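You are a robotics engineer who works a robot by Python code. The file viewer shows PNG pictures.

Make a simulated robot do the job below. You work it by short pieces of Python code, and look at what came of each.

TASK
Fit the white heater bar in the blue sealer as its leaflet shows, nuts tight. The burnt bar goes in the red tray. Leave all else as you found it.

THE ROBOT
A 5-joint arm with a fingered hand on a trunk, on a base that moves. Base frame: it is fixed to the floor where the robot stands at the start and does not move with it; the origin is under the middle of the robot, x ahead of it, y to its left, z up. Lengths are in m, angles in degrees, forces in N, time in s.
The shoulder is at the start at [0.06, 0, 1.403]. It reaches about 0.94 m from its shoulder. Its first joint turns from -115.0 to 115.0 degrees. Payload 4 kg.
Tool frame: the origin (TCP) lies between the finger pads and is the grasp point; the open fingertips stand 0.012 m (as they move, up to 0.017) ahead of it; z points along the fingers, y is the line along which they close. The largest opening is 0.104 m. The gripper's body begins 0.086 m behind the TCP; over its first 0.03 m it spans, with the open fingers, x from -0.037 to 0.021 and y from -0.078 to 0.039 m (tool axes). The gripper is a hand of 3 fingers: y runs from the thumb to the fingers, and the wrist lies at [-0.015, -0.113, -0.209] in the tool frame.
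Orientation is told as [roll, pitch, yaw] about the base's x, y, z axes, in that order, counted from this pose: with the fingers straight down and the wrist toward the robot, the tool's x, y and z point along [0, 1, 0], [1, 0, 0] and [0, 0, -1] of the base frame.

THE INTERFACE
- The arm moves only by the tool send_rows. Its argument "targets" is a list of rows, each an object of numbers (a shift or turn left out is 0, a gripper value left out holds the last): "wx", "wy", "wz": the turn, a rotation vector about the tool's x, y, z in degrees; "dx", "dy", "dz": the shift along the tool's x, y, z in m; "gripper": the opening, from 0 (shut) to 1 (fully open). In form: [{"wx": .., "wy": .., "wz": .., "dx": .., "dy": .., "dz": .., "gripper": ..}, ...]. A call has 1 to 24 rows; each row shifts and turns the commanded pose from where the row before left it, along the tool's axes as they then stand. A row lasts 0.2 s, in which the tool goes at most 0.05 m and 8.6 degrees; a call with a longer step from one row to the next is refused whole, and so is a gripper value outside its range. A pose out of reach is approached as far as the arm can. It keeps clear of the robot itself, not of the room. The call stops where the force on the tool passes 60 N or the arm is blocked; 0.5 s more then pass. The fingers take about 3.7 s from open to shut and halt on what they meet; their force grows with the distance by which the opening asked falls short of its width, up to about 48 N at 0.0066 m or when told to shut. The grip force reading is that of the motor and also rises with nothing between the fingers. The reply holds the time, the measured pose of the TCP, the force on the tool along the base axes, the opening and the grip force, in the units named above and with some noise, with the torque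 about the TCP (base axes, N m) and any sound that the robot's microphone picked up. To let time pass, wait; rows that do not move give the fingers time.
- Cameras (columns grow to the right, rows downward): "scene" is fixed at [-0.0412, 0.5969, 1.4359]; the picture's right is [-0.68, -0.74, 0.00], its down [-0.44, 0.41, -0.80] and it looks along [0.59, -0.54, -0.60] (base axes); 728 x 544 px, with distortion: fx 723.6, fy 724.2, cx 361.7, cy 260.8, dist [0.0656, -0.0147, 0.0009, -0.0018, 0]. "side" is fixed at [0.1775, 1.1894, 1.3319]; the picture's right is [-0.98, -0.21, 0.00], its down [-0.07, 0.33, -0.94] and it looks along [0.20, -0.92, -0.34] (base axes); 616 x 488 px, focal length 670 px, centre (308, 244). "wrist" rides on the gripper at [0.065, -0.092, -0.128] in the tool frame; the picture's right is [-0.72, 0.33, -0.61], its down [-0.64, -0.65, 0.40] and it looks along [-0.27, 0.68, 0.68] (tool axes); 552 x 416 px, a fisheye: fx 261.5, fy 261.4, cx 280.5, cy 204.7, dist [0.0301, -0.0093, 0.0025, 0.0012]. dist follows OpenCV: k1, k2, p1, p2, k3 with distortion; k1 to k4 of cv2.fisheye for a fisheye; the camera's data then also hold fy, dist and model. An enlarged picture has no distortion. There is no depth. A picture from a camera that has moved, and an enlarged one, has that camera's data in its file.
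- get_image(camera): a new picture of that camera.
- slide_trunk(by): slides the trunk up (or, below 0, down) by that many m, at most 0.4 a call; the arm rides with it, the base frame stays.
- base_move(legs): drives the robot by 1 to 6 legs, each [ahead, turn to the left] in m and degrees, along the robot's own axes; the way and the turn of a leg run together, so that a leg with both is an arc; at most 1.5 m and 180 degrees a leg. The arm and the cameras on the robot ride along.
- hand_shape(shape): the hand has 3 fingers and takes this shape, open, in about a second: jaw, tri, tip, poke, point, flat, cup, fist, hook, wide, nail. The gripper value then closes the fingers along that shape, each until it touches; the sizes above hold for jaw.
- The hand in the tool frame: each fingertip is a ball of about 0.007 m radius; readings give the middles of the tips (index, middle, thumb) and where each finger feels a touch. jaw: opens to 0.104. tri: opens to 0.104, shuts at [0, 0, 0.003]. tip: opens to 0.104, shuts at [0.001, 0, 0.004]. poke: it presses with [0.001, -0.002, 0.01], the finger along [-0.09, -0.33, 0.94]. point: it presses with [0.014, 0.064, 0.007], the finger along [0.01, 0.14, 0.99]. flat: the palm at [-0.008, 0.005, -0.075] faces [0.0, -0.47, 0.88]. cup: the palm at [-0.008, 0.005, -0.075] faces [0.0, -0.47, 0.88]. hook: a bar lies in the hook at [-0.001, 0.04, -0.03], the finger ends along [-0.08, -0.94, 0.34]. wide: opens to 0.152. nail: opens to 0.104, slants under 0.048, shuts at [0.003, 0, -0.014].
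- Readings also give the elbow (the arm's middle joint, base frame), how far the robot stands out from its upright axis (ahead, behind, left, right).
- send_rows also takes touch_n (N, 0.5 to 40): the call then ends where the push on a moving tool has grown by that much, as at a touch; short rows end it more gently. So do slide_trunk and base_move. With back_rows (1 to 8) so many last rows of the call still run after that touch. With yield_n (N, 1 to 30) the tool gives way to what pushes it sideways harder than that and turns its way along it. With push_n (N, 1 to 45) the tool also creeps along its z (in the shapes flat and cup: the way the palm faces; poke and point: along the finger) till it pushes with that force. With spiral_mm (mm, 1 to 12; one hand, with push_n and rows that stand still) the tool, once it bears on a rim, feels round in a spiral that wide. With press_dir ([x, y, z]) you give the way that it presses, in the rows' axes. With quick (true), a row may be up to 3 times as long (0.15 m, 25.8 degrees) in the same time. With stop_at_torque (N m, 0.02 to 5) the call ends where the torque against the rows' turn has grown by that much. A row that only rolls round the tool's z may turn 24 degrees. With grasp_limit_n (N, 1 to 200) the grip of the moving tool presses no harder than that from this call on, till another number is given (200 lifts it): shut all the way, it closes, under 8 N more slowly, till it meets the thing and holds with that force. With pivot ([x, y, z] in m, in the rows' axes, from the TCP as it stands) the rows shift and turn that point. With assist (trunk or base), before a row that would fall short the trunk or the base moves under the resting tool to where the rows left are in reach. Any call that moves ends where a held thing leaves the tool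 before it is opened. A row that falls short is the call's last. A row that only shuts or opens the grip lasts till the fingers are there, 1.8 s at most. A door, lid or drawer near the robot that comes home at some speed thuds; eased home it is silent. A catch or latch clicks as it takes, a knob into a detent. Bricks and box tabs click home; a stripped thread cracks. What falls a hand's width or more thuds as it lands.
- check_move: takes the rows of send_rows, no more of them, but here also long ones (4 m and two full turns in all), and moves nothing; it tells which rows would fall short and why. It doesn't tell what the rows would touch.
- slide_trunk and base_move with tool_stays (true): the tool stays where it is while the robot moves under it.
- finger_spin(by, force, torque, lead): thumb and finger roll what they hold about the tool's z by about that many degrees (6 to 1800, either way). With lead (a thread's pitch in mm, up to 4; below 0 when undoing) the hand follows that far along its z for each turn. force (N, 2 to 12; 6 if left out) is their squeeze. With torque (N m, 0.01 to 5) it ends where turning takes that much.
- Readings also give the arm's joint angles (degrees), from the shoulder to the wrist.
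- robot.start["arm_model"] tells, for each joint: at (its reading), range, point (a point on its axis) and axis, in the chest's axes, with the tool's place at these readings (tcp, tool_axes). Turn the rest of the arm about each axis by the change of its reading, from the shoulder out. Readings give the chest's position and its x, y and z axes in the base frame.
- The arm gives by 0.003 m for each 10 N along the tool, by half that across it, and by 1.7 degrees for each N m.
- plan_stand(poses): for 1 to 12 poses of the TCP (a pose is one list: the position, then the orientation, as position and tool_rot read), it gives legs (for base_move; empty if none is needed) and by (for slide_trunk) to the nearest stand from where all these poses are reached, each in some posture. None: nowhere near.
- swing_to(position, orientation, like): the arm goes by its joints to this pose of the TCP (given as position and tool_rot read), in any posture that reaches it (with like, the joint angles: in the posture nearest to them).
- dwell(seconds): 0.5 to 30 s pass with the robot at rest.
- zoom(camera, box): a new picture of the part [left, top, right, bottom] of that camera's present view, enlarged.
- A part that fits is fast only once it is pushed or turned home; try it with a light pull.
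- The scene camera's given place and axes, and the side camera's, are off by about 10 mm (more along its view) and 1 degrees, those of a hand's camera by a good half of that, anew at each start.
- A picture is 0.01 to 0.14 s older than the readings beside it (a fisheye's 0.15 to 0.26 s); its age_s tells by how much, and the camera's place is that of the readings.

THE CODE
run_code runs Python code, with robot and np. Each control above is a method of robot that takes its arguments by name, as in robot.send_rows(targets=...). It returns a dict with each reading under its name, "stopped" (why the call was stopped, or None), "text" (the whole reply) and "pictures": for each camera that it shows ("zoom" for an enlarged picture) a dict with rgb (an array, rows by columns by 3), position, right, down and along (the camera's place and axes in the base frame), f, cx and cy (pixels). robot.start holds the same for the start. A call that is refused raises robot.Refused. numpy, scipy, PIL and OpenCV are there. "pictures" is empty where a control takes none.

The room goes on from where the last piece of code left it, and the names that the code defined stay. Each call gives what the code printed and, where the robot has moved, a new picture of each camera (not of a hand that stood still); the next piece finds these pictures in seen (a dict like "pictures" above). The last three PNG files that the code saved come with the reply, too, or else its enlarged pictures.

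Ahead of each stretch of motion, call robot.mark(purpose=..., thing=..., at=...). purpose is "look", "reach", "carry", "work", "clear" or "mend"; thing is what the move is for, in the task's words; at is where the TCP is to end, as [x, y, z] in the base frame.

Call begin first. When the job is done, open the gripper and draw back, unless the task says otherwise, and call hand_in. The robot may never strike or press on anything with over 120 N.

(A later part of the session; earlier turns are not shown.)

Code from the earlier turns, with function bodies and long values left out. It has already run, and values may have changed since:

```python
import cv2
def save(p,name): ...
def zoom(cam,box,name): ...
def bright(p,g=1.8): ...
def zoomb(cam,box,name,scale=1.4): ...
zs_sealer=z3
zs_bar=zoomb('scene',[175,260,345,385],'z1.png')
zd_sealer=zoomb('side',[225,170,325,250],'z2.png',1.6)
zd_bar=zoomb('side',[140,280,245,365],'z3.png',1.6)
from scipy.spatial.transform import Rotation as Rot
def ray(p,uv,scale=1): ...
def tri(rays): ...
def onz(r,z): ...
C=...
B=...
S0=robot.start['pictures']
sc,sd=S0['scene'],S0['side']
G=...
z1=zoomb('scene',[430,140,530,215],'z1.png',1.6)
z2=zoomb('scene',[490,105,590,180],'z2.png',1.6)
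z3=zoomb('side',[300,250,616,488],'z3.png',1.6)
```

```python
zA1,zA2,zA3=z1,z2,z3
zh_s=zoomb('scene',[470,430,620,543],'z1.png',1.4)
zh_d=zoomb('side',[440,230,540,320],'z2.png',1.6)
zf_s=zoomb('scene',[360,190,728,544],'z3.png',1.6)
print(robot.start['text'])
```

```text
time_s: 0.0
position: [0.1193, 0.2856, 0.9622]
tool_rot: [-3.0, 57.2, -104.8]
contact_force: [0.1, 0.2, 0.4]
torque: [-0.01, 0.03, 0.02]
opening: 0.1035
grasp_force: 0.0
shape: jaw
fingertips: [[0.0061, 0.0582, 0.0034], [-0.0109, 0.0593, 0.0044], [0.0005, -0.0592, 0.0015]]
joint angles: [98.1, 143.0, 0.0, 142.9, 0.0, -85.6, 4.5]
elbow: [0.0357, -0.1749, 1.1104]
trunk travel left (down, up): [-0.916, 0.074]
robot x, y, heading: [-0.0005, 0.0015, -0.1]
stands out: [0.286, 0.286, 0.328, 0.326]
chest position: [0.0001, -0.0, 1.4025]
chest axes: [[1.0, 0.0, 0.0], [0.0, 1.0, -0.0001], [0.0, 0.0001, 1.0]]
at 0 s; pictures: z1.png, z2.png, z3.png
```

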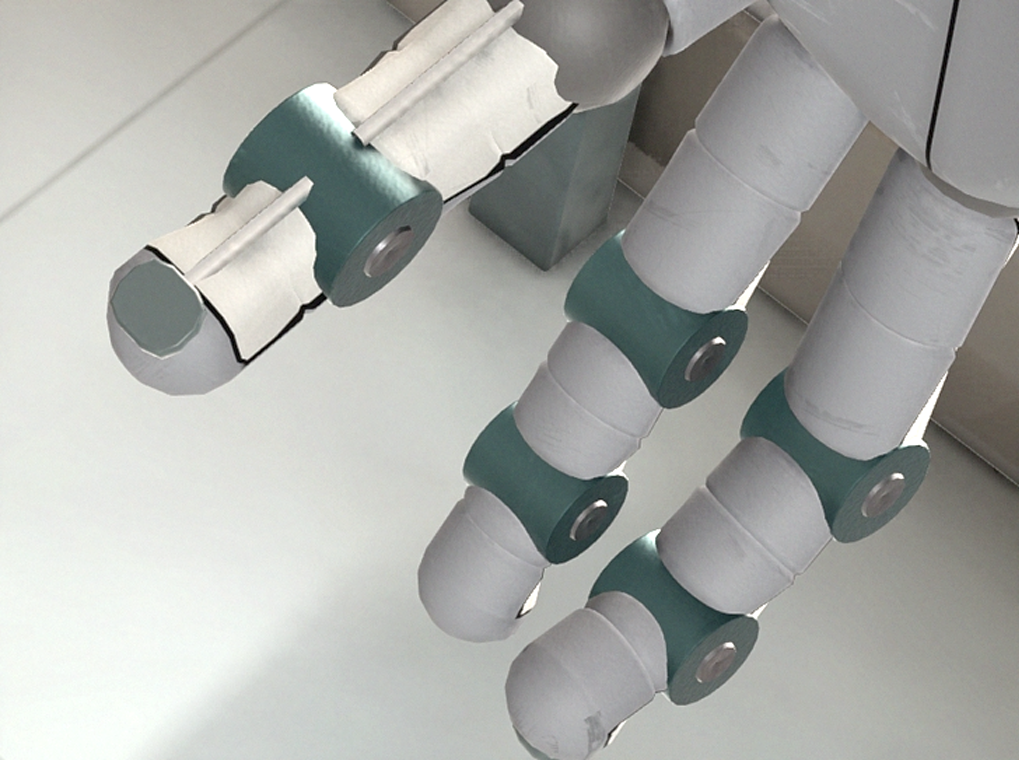

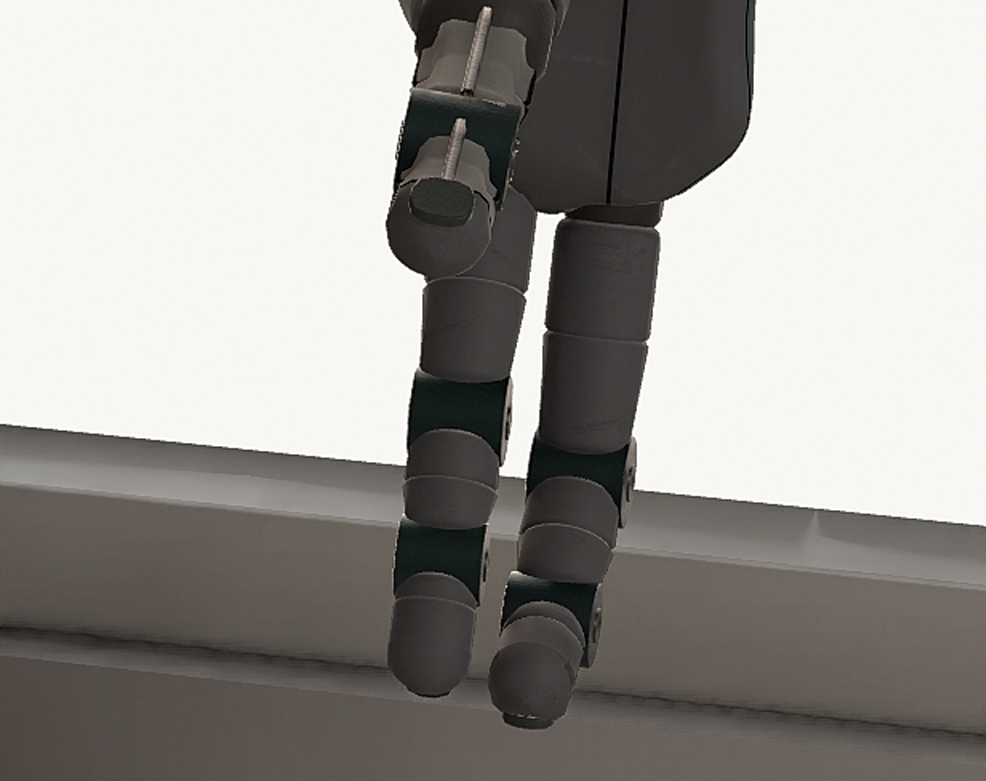

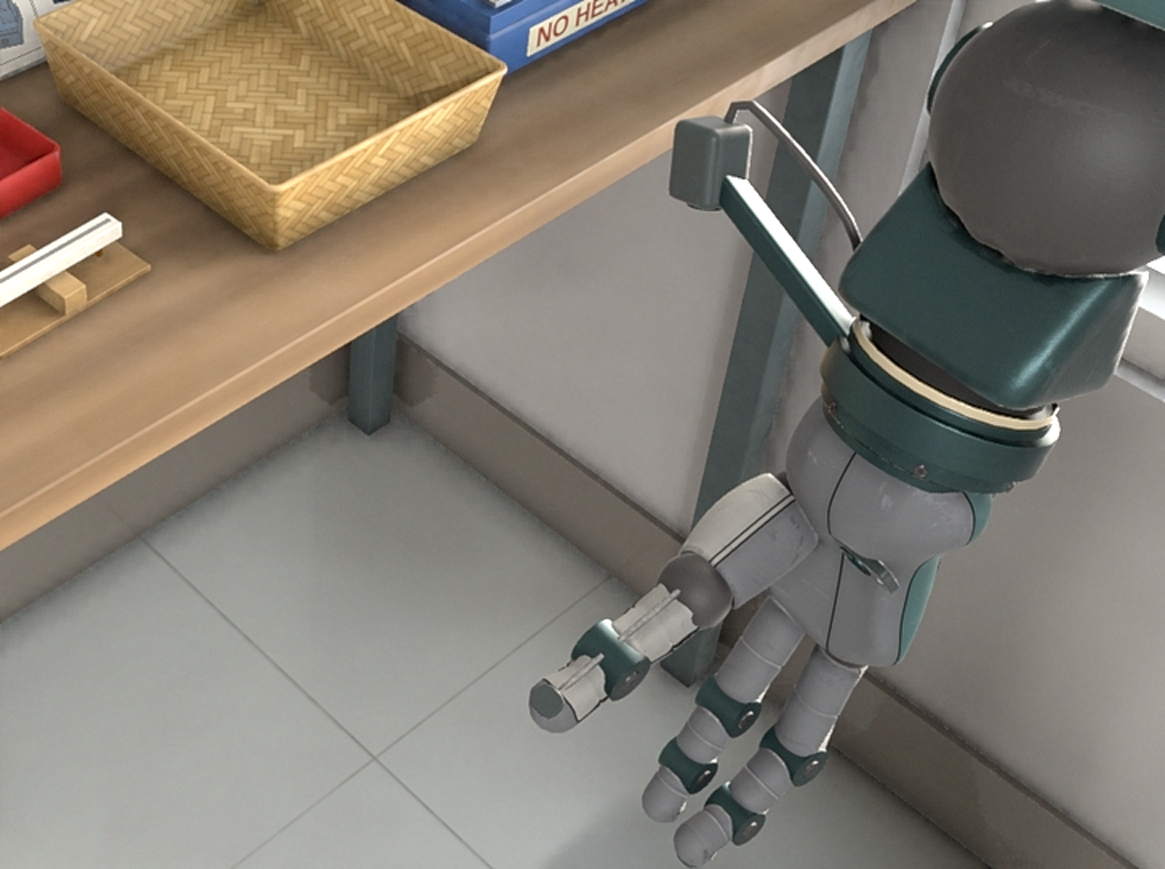

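```python
from scipy.optimize import least_squares
R0=np.array([[0,1,0],[1,0,0],[0,0,-1]],float).T
def Rof(rpy): return Rot.from_euler('xyz',rpy,degrees=True).as_matrix()@R0
def rpyof(R): return Rot.from_matrix(R@R0.T).as_euler('xyz',degrees=True)
print(Rof(robot.start['tool_rot']).T)
def camR(p):
    M=np.array([p['right'],p['down'],p['along']],float).T
    u,s,vt=np.linalg.svd(M); return u@vt
def nrm(p,uv,scale=1):
    o,d=ray(p,uv,scale); return camR(p).T@d
CORR={'scene':np.zeros(6),'side':np.zeros(6),'wrist':np.zeros(6)}
def campose(cam,p,corr=None):
    c=(corr or CORR)[cam]; R=camR(p)
    return np.array(p['position'])+R@c[:3], R@Rot.from_rotvec(c[3:]).as_matrix()
def cray(cam,p,uv,scale=1):
    o,R=campose(cam,p); return o,R@nrm(p,uv,scale)
OBS=[]  # cam,pic,dir,name,sigma(rad)
def ob(cam,p,scale,d,px=1.5):
    pp={k:v for k,v in p.items() if k!='rgb'}
    for k,uv in d.items(): OBS.append((cam,pp,nrm(p,uv,scale),k,px/scale/p['f']))
ob('scene',zs_sealer,1.4,{k:v[0] for k,v in C.items()}); ob('side',zd_sealer,1.6,{k:v[1] for k,v in C.items()})
ob('scene',zs_sealer,1.4,{'fr_f-':(647,158)})
ob('scene',zs_bar,1.4,{k:v[0] for k,v in B.items()},2); ob('side',zd_bar,1.6,{k:v[1] for k,v in B.items()},2)
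for k in ['leaf_b+','leaf_t+','tbl_n-','bask_f-']:
    ob('scene',sc,2,{k:G[k][0]},2); ob('side',sd,2,{k:G[k][1]},2)
ob('scene',zh_s,1.4,{'t0_2':(178,323),'t0_0':(478,583),'t0_1':(572,697),'leg1':(546,271),'leg2':(469,213)},4)
ob('side',zh_d,1.6,{'t0_2':(439,226),'t0_0':(430,653),'t0_1':(531,678)},3)
ob('side',zA3,1.6,{'leg1':(94,722),'leg2':(57,717)},2)
KNOWN={}
Rs=Rof(robot.start['tool_rot'])
for i,t in enumerate(robot.start['fingertips']): KNOWN['t0_%d'%i]=(np.array(robot.start['position'])+Rs@np.array(t),0.001)
LEVEL=[['fr_n+','fr_f+','fr_n-','fr_f-'],['nutN','nutF'],['b_n+','b_f+','b_n-'],[k for k in C if k[0]=='k'],['bar_f+','bar_n+','bar_f-','bar_n-'],['bd_f+','bd_n+','bd_n-']]
ZK={'leg1':(0,0.002),'leg2':(0,0.002)}
PERP=[('fr_f+','fr_n+','fr_n-'),('b_f+','b_n+','b_n-'),('bd_f+','bd_n+','bd_n-')]
PTS={}
def BA(verbose=True):
    names=sorted({o[3] for o in OBS}); cams=['scene','side','wrist']
    x0=[np.concatenate([CORR[c] for c in cams])]
    for n in names:
        if n in PTS: x0.append(PTS[n]); continue
        rs=[]
        for c,p,d,k,s in OBS:
            if k==n: o,R=campose(c,p); rs.append((o,R@d))
        x0.append(KNOWN[n][0] if n in KNOWN else tri(rs)[0] if len(rs)>1 else onz(rs[0],0.85))
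    x0=np.concatenate(x0)
    ci=np.array([cams.index(o[0]) for o in OBS]); pi=np.array([names.index(o[3]) for o in OBS])
    Rc=np.array([camR(o[1]) for o in OBS]); Pc=np.array([o[1]['position'] for o in OBS]); D=np.array([o[2] for o in OBS]); Sg=np.array([o[4] for o in OBS])
    def res(x):
        cc=x[:18].reshape(3,6); X=x[18:].reshape(-1,3); P=dict(zip(names,X))
        dR=Rot.from_rotvec(cc[:,3:]).as_matrix()
        v=np.einsum('nji,nj->ni',Rc,X[pi]-Pc)-cc[ci,:3]
        v=np.einsum('nji,nj->ni',dR[ci],v); v/=np.linalg.norm(v,axis=1)[:,None]
        r=[((v-D)/Sg[:,None]).ravel()]
        r.append((cc/np.array([[.008,.008,.015,.012,.012,.012]]*2+[[.004,.004,.007,.007,.007,.007]])).ravel())
        for n,(q,s) in KNOWN.items():
            if n in P: r.append((P[n]-q)/s)
        for L in LEVEL:
            z=np.array([P[n][2] for n in L if n in P]); r.append((z-z.mean())/0.0002)
        for n,(z,s) in ZK.items(): r.append([(P[n][2]-z)/s])
        for a,b,c in PERP:
            u=P[a]-P[b];w=P[c]-P[b]; r.append([u@w/np.linalg.norm(u)/np.linalg.norm(w)/0.004])
        return np.concatenate(r)
    s=least_squares(res,x0,loss='soft_l1',x_scale=0.001,max_nfev=60)
    for i,c in enumerate(cams): CORR[c]=s.x[6*i:6*i+6]
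    for n,X in zip(names,s.x[18:].reshape(-1,3)): PTS[n]=X
    e=np.linalg.norm(res(s.x)[:3*len(OBS)].reshape(-1,3),axis=1)
    print('cost',s.cost,'rms',np.sqrt((e**2).mean()),[(OBS[i][0],OBS[i][3],round(e[i],1)) for i in np.argsort(-e)[:6]])
    for c in cams: print(c,CORR[c][:3]*1000,np.degrees(CORR[c][3:]))
    if verbose:
        for n in names: print(n,PTS[n])
BA()
for a in [(420,425),(610,575),(835,752),(985,865)]: print('floor line',onz(cray('scene',zf_s,a,1.6),0))
for a in [(0,672),(410,748)]: print('floor line',onz(cray('side',zA3,a,1.6),0))
```

```text
[[ 0.9767 -0.2126 -0.0284]
 [-0.1384 -0.5237 -0.8406]
 [ 0.1638  0.8249 -0.541 ]]
cost 13.656876884383605 rms 0.6928465244519645 [('scene', 'b_n+', np.float64(4.0)), ('scene', 'k+f-', np.float64(1.6)), ('side', 'k+f-', np.float64(1.2)), ('side', 'k+n+', np.float64(1.1)), ('scene', 'bar_n+', np.float64(0.9)), ('side', 'k-f-', np.float64(0.9))]
scene [ -3.2871  -3.5572 -21.4647] [-0.1152 -0.4126 -0.0728]
side [-3.4583 -1.0712  7.5589] [-0.0336  0.2134 -0.4088]
wrist [-0. -0. -0.] [-0.  0. -0.]
b_f+ [ 0.6295 -0.1576  0.8576]
b_n+ [ 0.5459 -0.1545  0.8575]
b_n- [ 0.5355 -0.4468  0.8576]
bar_f+ [0.5819 0.3229 0.8266]
bar_f- [0.587  0.1243 0.8266]
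bar_n+ [0.5683 0.3223 0.8267]
bar_n- [0.5739 0.1238 0.8267]
bask_f- [ 0.7271 -0.1242  0.8588]
bd_f+ [0.5997 0.3285 0.8034]
bd_n+ [0.5502 0.3271 0.8034]
bd_n- [0.5562 0.1186 0.8034]
fr_f+ [ 0.6255 -0.1659  0.863 ]
fr_f- [ 0.6173 -0.3927  0.863 ]
fr_n+ [ 0.5498 -0.1631  0.863 ]
fr_n- [ 0.5414 -0.389   0.863 ]
k+f+ [ 0.5972 -0.1643  0.8751]
k+f- [ 0.5969 -0.1749  0.875 ]
k+n+ [ 0.5773 -0.1631  0.8752]
k+n- [ 0.5773 -0.174   0.8751]
k-f+ [ 0.5893 -0.3805  0.8751]
k-f- [ 0.5889 -0.3912  0.875 ]
k-n+ [ 0.5695 -0.3793  0.8752]
k-n- [ 0.5692 -0.3904  0.8751]
leaf_b+ [0.7678 0.1368 0.8061]
leaf_t+ [0.9182 0.1301 1.0651]
leg1 [ 0.4613 -0.4608  0.0003]
leg2 [ 0.496  -0.4613 -0.0001]
nutF [ 0.6097 -0.3288  0.8804]
nutN [ 0.5575 -0.2264  0.8805]
pin+ [0.5756 0.3116 0.8052]
pin- [0.5799 0.1362 0.8056]
t0_0 [0.118  0.2563 0.9113]
t0_1 [0.1013 0.26   0.9102]
t0_2 [0.1278 0.3189 1.011 ]
tbl_n- [ 0.4367 -0.5018  0.7992]
floor line [ 0.8845 -0.5332  0.    ]
floor line [ 0.6019 -0.5173  0.    ]
floor line [ 0.3249 -0.5024  0.    ]
floor line [ 0.1696 -0.4984  0.    ]
floor line [ 0.5657 -0.516   0.    ]
floor line [ 0.1599 -0.4917  0.    ]
at 0 s; pictures: none, as the robot has not moved
```

```python
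def crop(p,box,name,s=4,grid=True,br=True):
    im=bright(p) if br else p['rgb']
    l,t,r,b=box
    c=cv2.resize(im[t:b,l:r],None,fx=s,fy=s,interpolation=cv2.INTER_CUBIC)
    q={k:v for k,v in p.items() if k!='rgb'}; q['cx']=(p['cx']-l+0.5)*s-0.5; q['cy']=(p['cy']-t+0.5)*s-0.5; q['f']=p['f']*s
    if 'fy' in p: q['fy']=p['fy']*s
    q['rgb']=c
    if name: save(c,name)
    return q
zB1=zoomb('side',[240,185,300,232],'z1.png',2)
zB2=zoomb('scene',[470,150,520,187],'z2.png',1.6)
print(zB1['f'],zB2['f'],zB1['rgb'].shape)
```

```text
6882.6 10588.4 (488, 616, 3)
at 0 s; pictures: z1.png, z2.png
```

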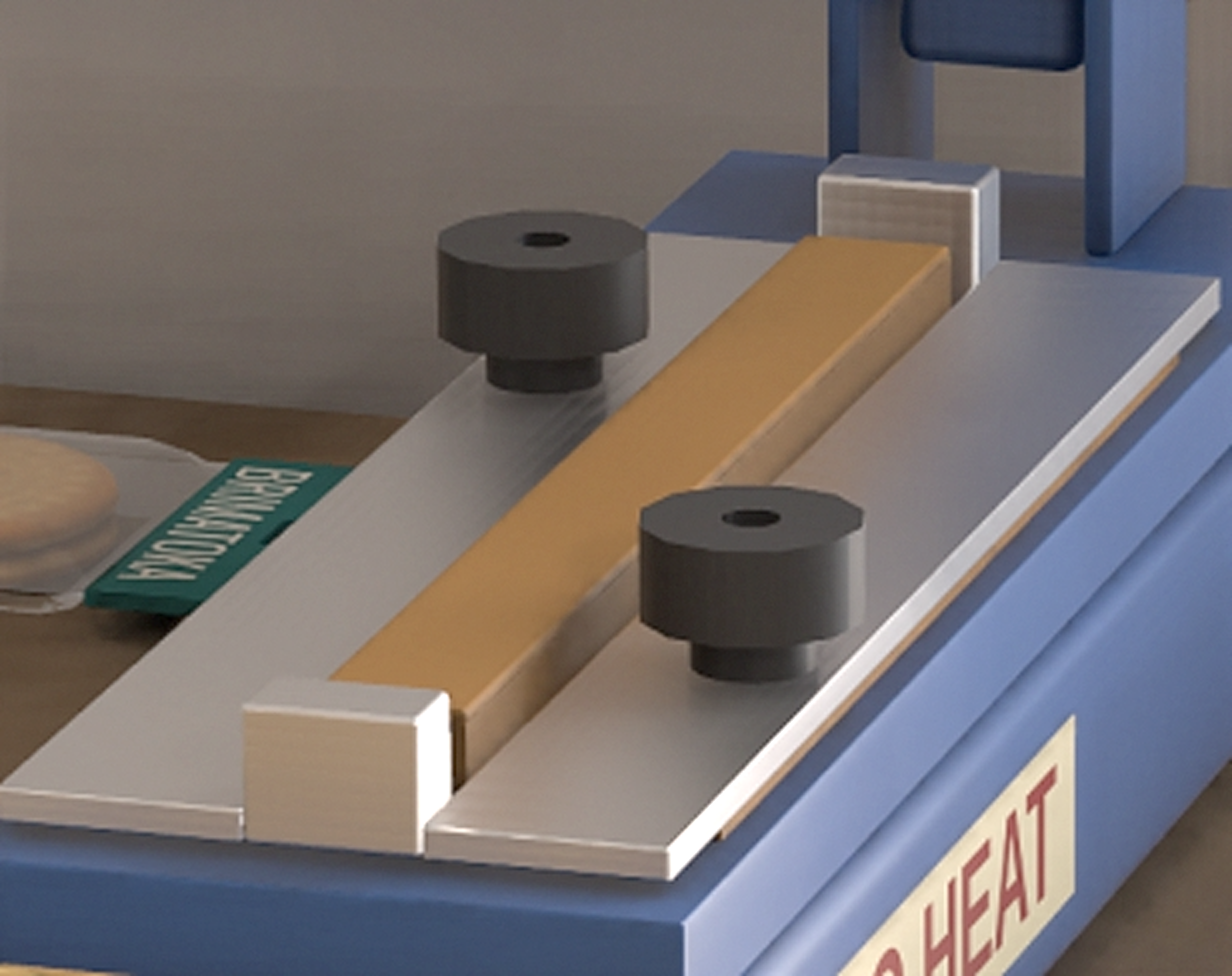

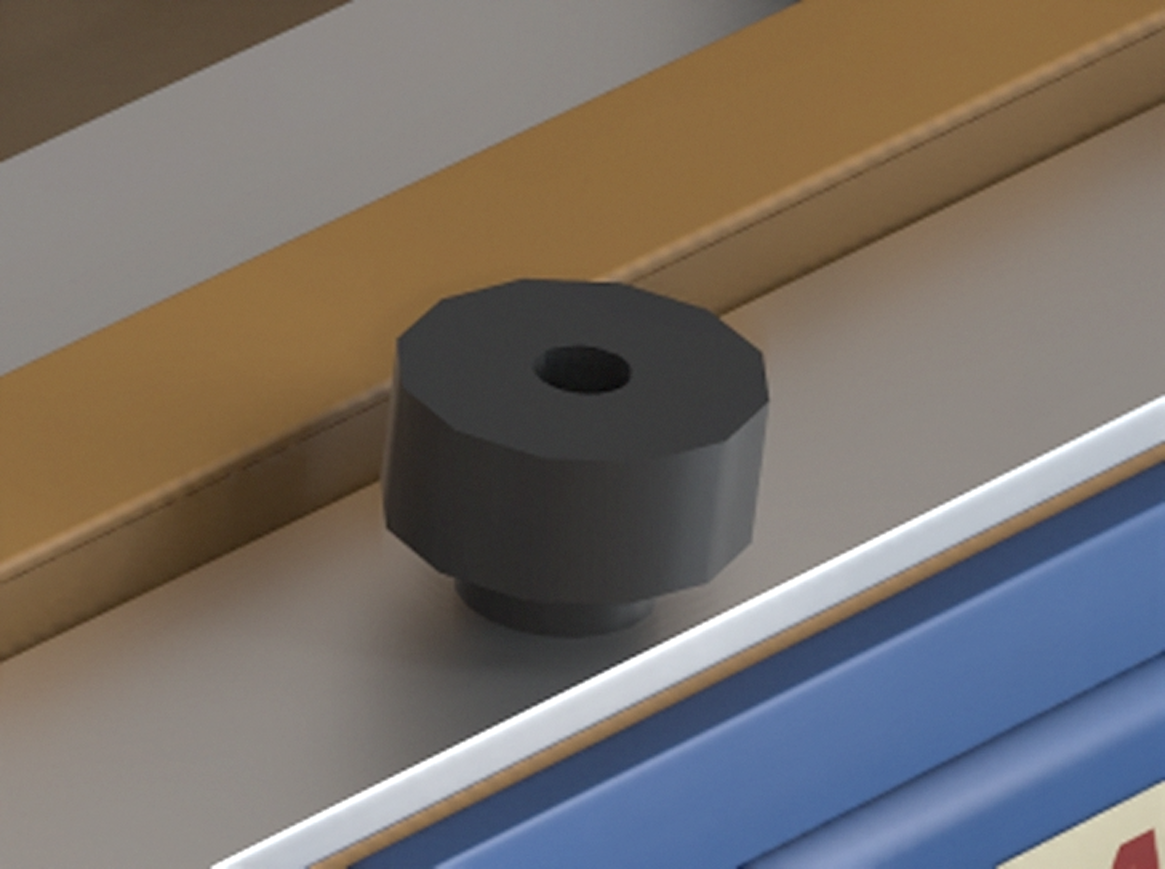

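```python
OBS[:]=[o for o in OBS if not (o[3] in('b_n+','k+f-') and o[0]=='scene')]
ob('scene',zA1,1.6,{'r_f+':(330,371),'r_n+':(423,420),'fr_n+':(482,593),'fr_f+':(81,376),'b_n+':(458,660),'b_f+':(19,417),'nutN':(757,298),'frb_n+':(480,616),'cv_n+':(574,578),'k+f-':(284,356)})
ob('scene',zA2,1.6,{'r_f-':(522,357),'r_n-':(615,399),'fr_n-':(845,472),'fr_f-':(443,293),'b_n-':(1097,396),'nutF':(231,339),'nutN':(66,700),'frb_n-':(842,495),'cv_n-':(760,545),'ch_n+':(825,408)})
ob('side',zB1,2,{'r_f-':(806,236),'r_n-':(950,245),'r_n+':(466,712),'fr_n+':(669,850),'frb_n+':(669,879),'fr_n-':(1218,280),'frb_n-':(1218,307),'b_n+':(686,924),'nutN':(752,517),'nutF':(545,239),'cv_n+':(724,840),'cv_n-':(1180,365),'ch_n+':(1112,256)},2)
LEVEL+= [['r_f+','r_n+','r_f-','r_n-'],['frb_n+','frb_n-'],['cv_n+','cv_n-']]
BA(False)
def sealer():
    c=np.mean([PTS[k] for k in ['fr_n+','fr_f+','fr_n-','fr_f-']],0)
    l=PTS['fr_n+']+PTS['fr_f+']-PTS['fr_n-']-PTS['fr_f-']; l[2]=0; l/=np.linalg.norm(l)
    c[2]=np.mean([PTS[k][2] for k in ['b_n+','b_f+','b_n-']])
    return c,np.array([np.cross(l,[0,0,1]),l,[0,0,1]]).T
SC,SR=sealer(); print(SC,np.degrees(np.arctan2(SR[1,0],SR[0,0])))
for k in sorted(PTS):
    if k[:2] in('b_','fr','k+','k-','nu','r_','cv','ch'): print(k,(SR.T@(PTS[k]-SC)*1000).round(1))
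for k,(a,b) in G.items(): print(k,*tri([cray('scene',sc,a,2),cray('side',sd,b,2)]))
for k,a in {'leaf_b-':(851,308),'tbl_f-':(876,175),'bag1':(912,246),'bag2':(952,227),'tbl edge':(400,855),'bask_bot':(765,583),'bask_bot2':(928,494)}.items(): print(k,onz(cray('scene',sc,a,2),0.80))
print('bag hdr',onz(cray('side',zB1,(88,600),2),0.808),onz(cray('scene',zA2,(82,424),1.6),0.808))
print('lever top',cray('side',sd,(585,135),2))
```

```text
cost 14.420004401814277 rms 0.4945958135986612 [('side', 'k+f-', np.float64(1.4)), ('side', 'k+n+', np.float64(1.0)), ('side', 'k-n+', np.float64(1.0)), ('scene', 'bar_n+', np.float64(0.9)), ('side', 'r_f-', np.float64(0.9)), ('side', 'b_n+', np.float64(0.9))]
scene [ -3.2339  -4.3975 -22.7128] [-0.1636 -0.4584 -0.1101]
side [-3.9891 -0.9756  5.5827] [-0.0319  0.2097 -0.4517]
wrist [-0.  0. -0.] [-0. -0.  0.]
[ 0.5844 -0.2775  0.8577] -2.0308563383948237
b_f+ [ 41.6 121.8   0. ]
b_n+ [-42.1 121.9  -0.1]
b_n- [ -42.1 -170.5    0. ]
ch_n+ [ -18.5 -135.2    0.6]
cv_n+ [-38.2  94.9   0.2]
cv_n- [-38.4 -93.9   0.1]
fr_f+ [ 37.9 113.5   5.2]
fr_f- [  37.9 -113.7    5.2]
fr_n+ [-37.9 113.5   5.1]
fr_n- [ -37.9 -113.3    5.2]
frb_n+ [-37.9 113.4   1.6]
frb_n- [ -38.  -113.4    1.6]
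k+f+ [  9.5 114.2  17.4]
k+f- [  9.4 103.9  17.4]
k+n+ [-10.4 114.6  17.5]
k+n- [-10.1 103.7  17.5]
k-f+ [   9.3 -102.2   17.5]
k-f- [   9.3 -112.9   17.4]
k-n+ [ -10.6 -101.7   17.5]
k-n- [ -10.5 -112.8   17.5]
nutF [ 27.6 -49.3  22.8]
nutN [-28.1  50.3  22.7]
r_f+ [ 8.1 95.5 12.4]
r_f- [  8.6 -94.6  12.3]
r_n+ [-9.4 95.5 12.4]
r_n- [ -9.4 -94.2  12.4]
tbl_n- [ 0.4369 -0.5011  0.799 ] 0.0016652491619384739
bask_n- [ 0.5029 -0.1157  0.8588] 0.0007911701436429152
bask_f- [ 0.7279 -0.1235  0.8587] 8.550436737250861e-05
bask_f+ [0.7401 0.0561 0.8585] 0.0005715263702394574
bask_n+ [0.5025 0.0731 0.8639] 0.002372085995002221
leaf_b+ [0.7686 0.1376 0.8058] 0.0002771515533439605
leaf_t+ [0.9194 0.131  1.0651] 0.00011946419296501593
tray_f- [0.7214 0.1109 0.8284] 0.0002899363105040731
tray_n- [0.6516 0.1076 0.8302] 2.0170418640888037e-05
tray_f+ [0.7143 0.3433 0.8272] 0.0005748786273859109
tray_n+ [0.6414 0.3417 0.8306] 0.0009844701899351012
leaf_b- [ 0.7603 -0.2834  0.8   ]
tbl_f- [ 0.9503 -0.5211  0.8   ]
bag1 [ 0.8078 -0.421   0.8   ]
bag2 [ 0.8089 -0.4832  0.8   ]
tbl edge [0.4849 0.3769 0.8   ]
bask_bot [0.5213 0.0542 0.8   ]
bask_bot2 [ 0.5149 -0.1127  0.8   ]
bag hdr [ 0.6904 -0.3988  0.808 ] [ 0.6915 -0.4049  0.808 ]
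lever top (array([0.1826, 1.1848, 1.3309]), array([ 0.2326, -0.9682, -0.0923]))
at 0 s; pictures: none, as the robot has not moved
```

```python
sw=S0['wrist']
for k,a in {'card1':(222,368),'card2':(370,305),'card3':(436,331),'card4':(283,372),'leg':(113,252),'cab':(423,378),'cab2':(465,345),'box':(385,400),'leg3':(53,212)}.items(): print(k,onz(cray('wrist',sw,a),0))
AM=robot.start['arm_model']
JI=[0,1,3,5,6]
def fk(q):
    R=np.array(AM['tool_axes']).T; p=np.array(AM['tcp']); el=np.array(AM['point'][3])
    for j in JI[::-1]:
        a=np.array(AM['axis'][j]);a=a/np.linalg.norm(a); o=np.array(AM['point'][j])
        M=Rot.from_rotvec(a*np.radians(q[j]-AM['at'][j])).as_matrix()
        R=M@R; p=o+M@(p-o)
        if j<3: el=o+M@(el-o)
    return p,R,el
Rt=np.array(AM['tool_axes']).T
ROLL=Rt.T@np.array(AM['axis'][6]); WR=Rt.T@(np.array(AM['point'][5])-np.array(AM['tcp']))
print(ROLL,WR, Rt.T@(np.array(AM['point'][6])-np.array(AM['tcp'])))
a=np.array(AM['axis'][1]); print([ (np.array(p)-np.array(AM['point'][1]))@a for p in AM['point']])
def Rtool(yaw,ty=0,tx=0):
    # ty>0: fingers lean toward the right (-y); tx>0: fingers lean away from the robot
    return Rot.from_euler('z',yaw,degrees=True).as_matrix()@Rot.from_euler('x',-ty,degrees=True).as_matrix()@Rot.from_euler('y',-tx,degrees=True).as_matrix()@R0
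from scipy.optimize import brentq
def miss(P,R,sh):
    w=P+R@WR-sh; a=R@ROLL
    return (a[0]*w[1]-a[1]*w[0])/np.hypot(a[0],a[1])
def yaw_for(P,sh,ty=0,tx=0):
    az=np.degrees(np.arctan2(P[1]-sh[1],P[0]-sh[0]))
    return brentq(lambda y:miss(np.array(P),Rtool(y,ty,tx),sh),az-60,az+60)
def tilt_for(P,sh,yaw,tx=0): return brentq(lambda t:miss(np.array(P),Rtool(yaw,t,tx),sh),-40,40)
sh=np.array([0.098,-0.243,1.403])
t=tilt_for(SC,sh,-2.03); print('tilt',t,'yaw at basket',yaw_for([0.62,-0.028,0.87],sh,t))
zk_s=zoomb('scene',[275,150,485,300],'z1.png',1.6)
zk_d=zoomb('side',[140,205,300,310],'z2.png',1.8)
zl=zoomb('scene',[540,0,620,150],'z3.png',1.0)
```

```text
card1 [-0.4007  1.7586  0.    ]
card2 [-0.9271  0.7977  0.    ]
card3 [-1.7065  0.8005  0.    ]
card4 [-0.8018  1.5948  0.    ]
leg [0.5198 1.199  0.    ]
cab [-2.2274  1.3373  0.    ]
cab2 [-2.32    0.8378  0.    ]
box [-2.0841  1.7444  0.    ]
leg3 [0.9539 1.1885 0.    ]
[0.     0.6018 0.7987] [-0.0151 -0.1135 -0.2092] [-0.0152 -0.0713 -0.1533]
[np.float64(0.0), np.float64(0.0), np.float64(3.6660000000002105e-05), np.float64(-1.3999999999614365e-07), np.float64(5.2840000000001046e-05), np.float64(2.9280000000008302e-05), np.float64(8.880000000010071e-06)]
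tilt 2.6307896203470578 yaw at basket 24.610007557935745
at 0 s; pictures: z1.png, z2.png, z3.png
```

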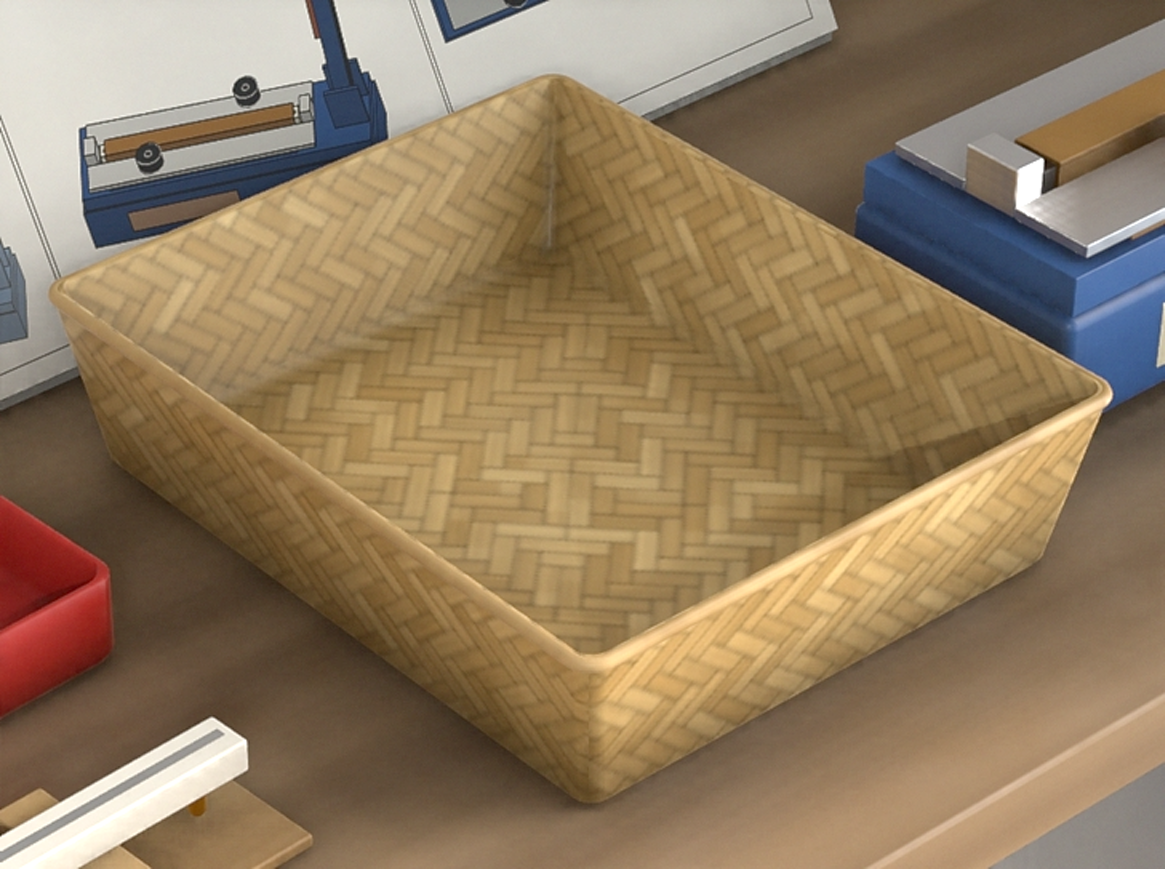

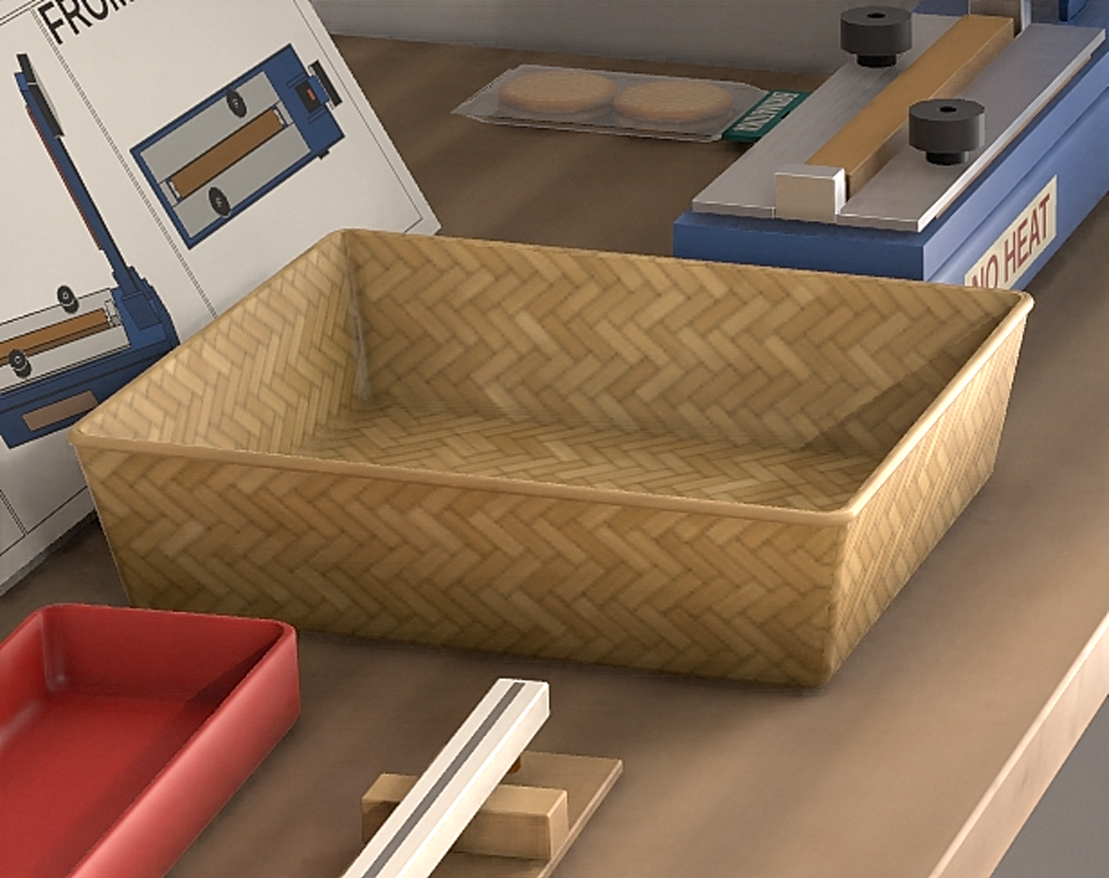

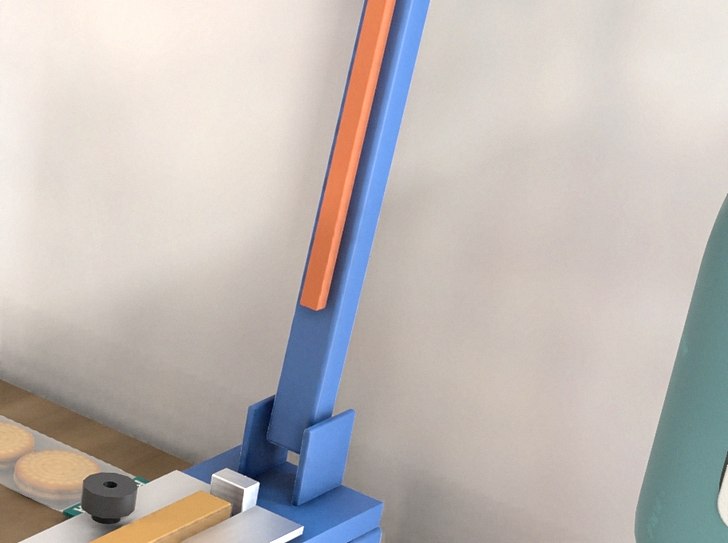

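```python
BK={'f-':((553,76),(345,230)),'n-':((1105,390),(1027,294)),'n+':((592,658),(843,514)),'f+':((57,288),(76,433))}
BKP={k:tri([cray('scene',zk_s,a,1.6),cray('side',zk_d,b,1.8)])[0] for k,(a,b) in BK.items()}; print(BKP,np.mean(list(BKP.values()),0))
def onplane(r,p0,n): o,d=r; return o+d*((p0-o)@n)/(d@n)
for uv in [(316,310),(380,0)]: print('pad',SR.T@(onplane(cray('scene',zl,uv),SC+SR@[-0.006,0,0],SR[:,0])-SC))
LOG=[]
def show(r):
    global last
    last=r; LOG.append({k:v for k,v in r.items() if k!='pictures'})
    skip=('elbow','trunk travel','stands out','chest axes')
    print(' | '.join(l for l in r['text'].split('\n') if not l.startswith(skip)))
    return r
robot.mark(purpose='reach',thing='near nut of the blue sealer',at=[0.38,-0.30,0.96])
r=show(robot.base_move(legs=[[0.16,-92],[0.075,0]]))
print(r['chest axes'],r['stands out'])
```

```text
{'f-': array([ 0.7283, -0.124 ,  0.8588]), 'n-': array([ 0.5039, -0.1164,  0.8584]), 'n+': array([0.5104, 0.0664, 0.858 ]), 'f+': array([0.7362, 0.058 , 0.8573])} [ 0.6197 -0.029   0.8581]
pad [-0.006  -0.1412  0.0941]
pad [-0.006  -0.1484  0.2336]
time_s: 5.5 | position: [0.3708, -0.3137, 0.964] | tool_rot: [-2.9, 57.2, 161.7] | contact_force: [0.3, -0.3, -0.1] | torque: [-0.01, 0.01, 0.02] | opening: 0.1035 | grasp_force: 0.1 | shape: jaw | fingertips: [[0.0061, 0.0582, 0.0034], [-0.0109, 0.0593, 0.0044], [0.0005, -0.0592, 0.0015]] | joint angles: [98.0, 143.0, 0.0, 142.9, 0.0, -85.6, 4.6] | robot x, y, heading: [0.0927, -0.1802, -93.7] | chest position: [0.094, -0.1773, 1.4016]
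[[-0.0622, -0.9981, 0.0005], [0.9981, -0.0622, -0.0001], [0.0001, 0.0005, 1.0]] [0.286, 0.286, 0.329, 0.326]
at 5 s; pictures: scene, wrist, side
```

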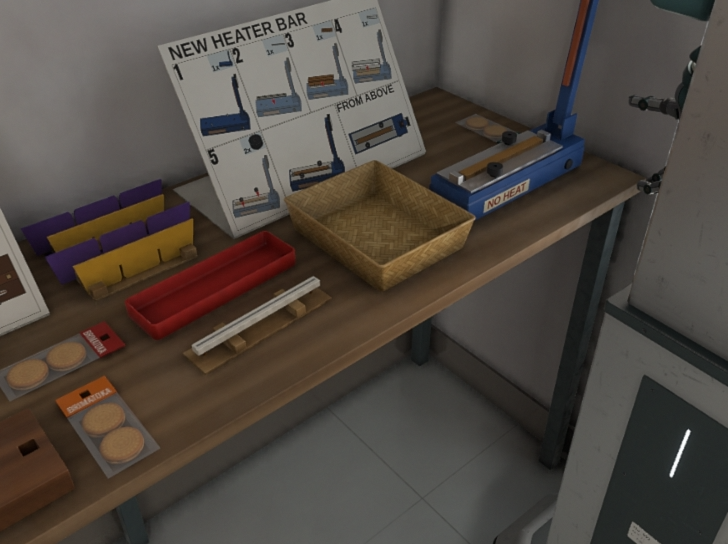

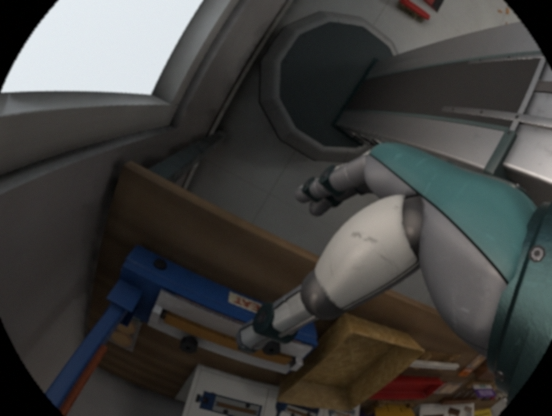

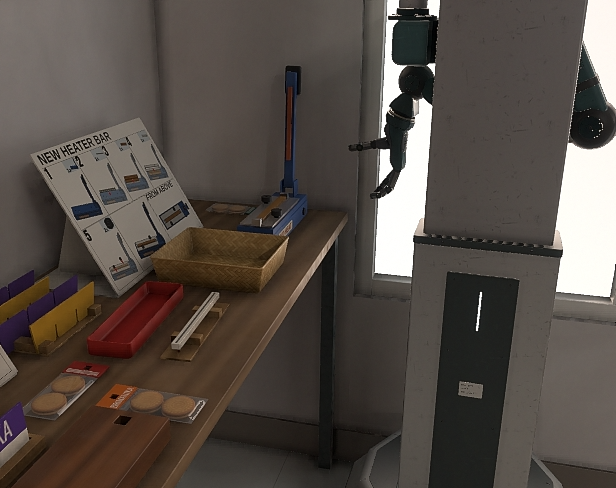

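```python
S1=dict(seen); r1=last
P,e=tri([cray('scene',S1['scene'],(607,303)),cray('side',S1['side'],(414,236))]); print(P,e)
print(onz(cray('side',S1['side'],(562,250)),P[2]),onz(cray('side',sd,(1168,564),2),P[2]),onz(cray('side',sd,(1122,461),2),P[2]))
zh1_s=zoomb('scene',[590,70,728,210],'z1.png',1.6)
zh1_d=zoomb('side',[330,120,430,210],'z2.png',1.6)
zw1=zoomb('wrist',[0,0,400,300],'z3.png',2)
```

```text
[ 0.2361 -0.0286  0.9109] 0.001133079223722689
[-0.0281 -0.017   0.9109] [-0.0424  0.128   0.9109] [-0.0408 -0.1331  0.9109]
at 5 s; pictures: z1.png, z2.png, z3.png
```

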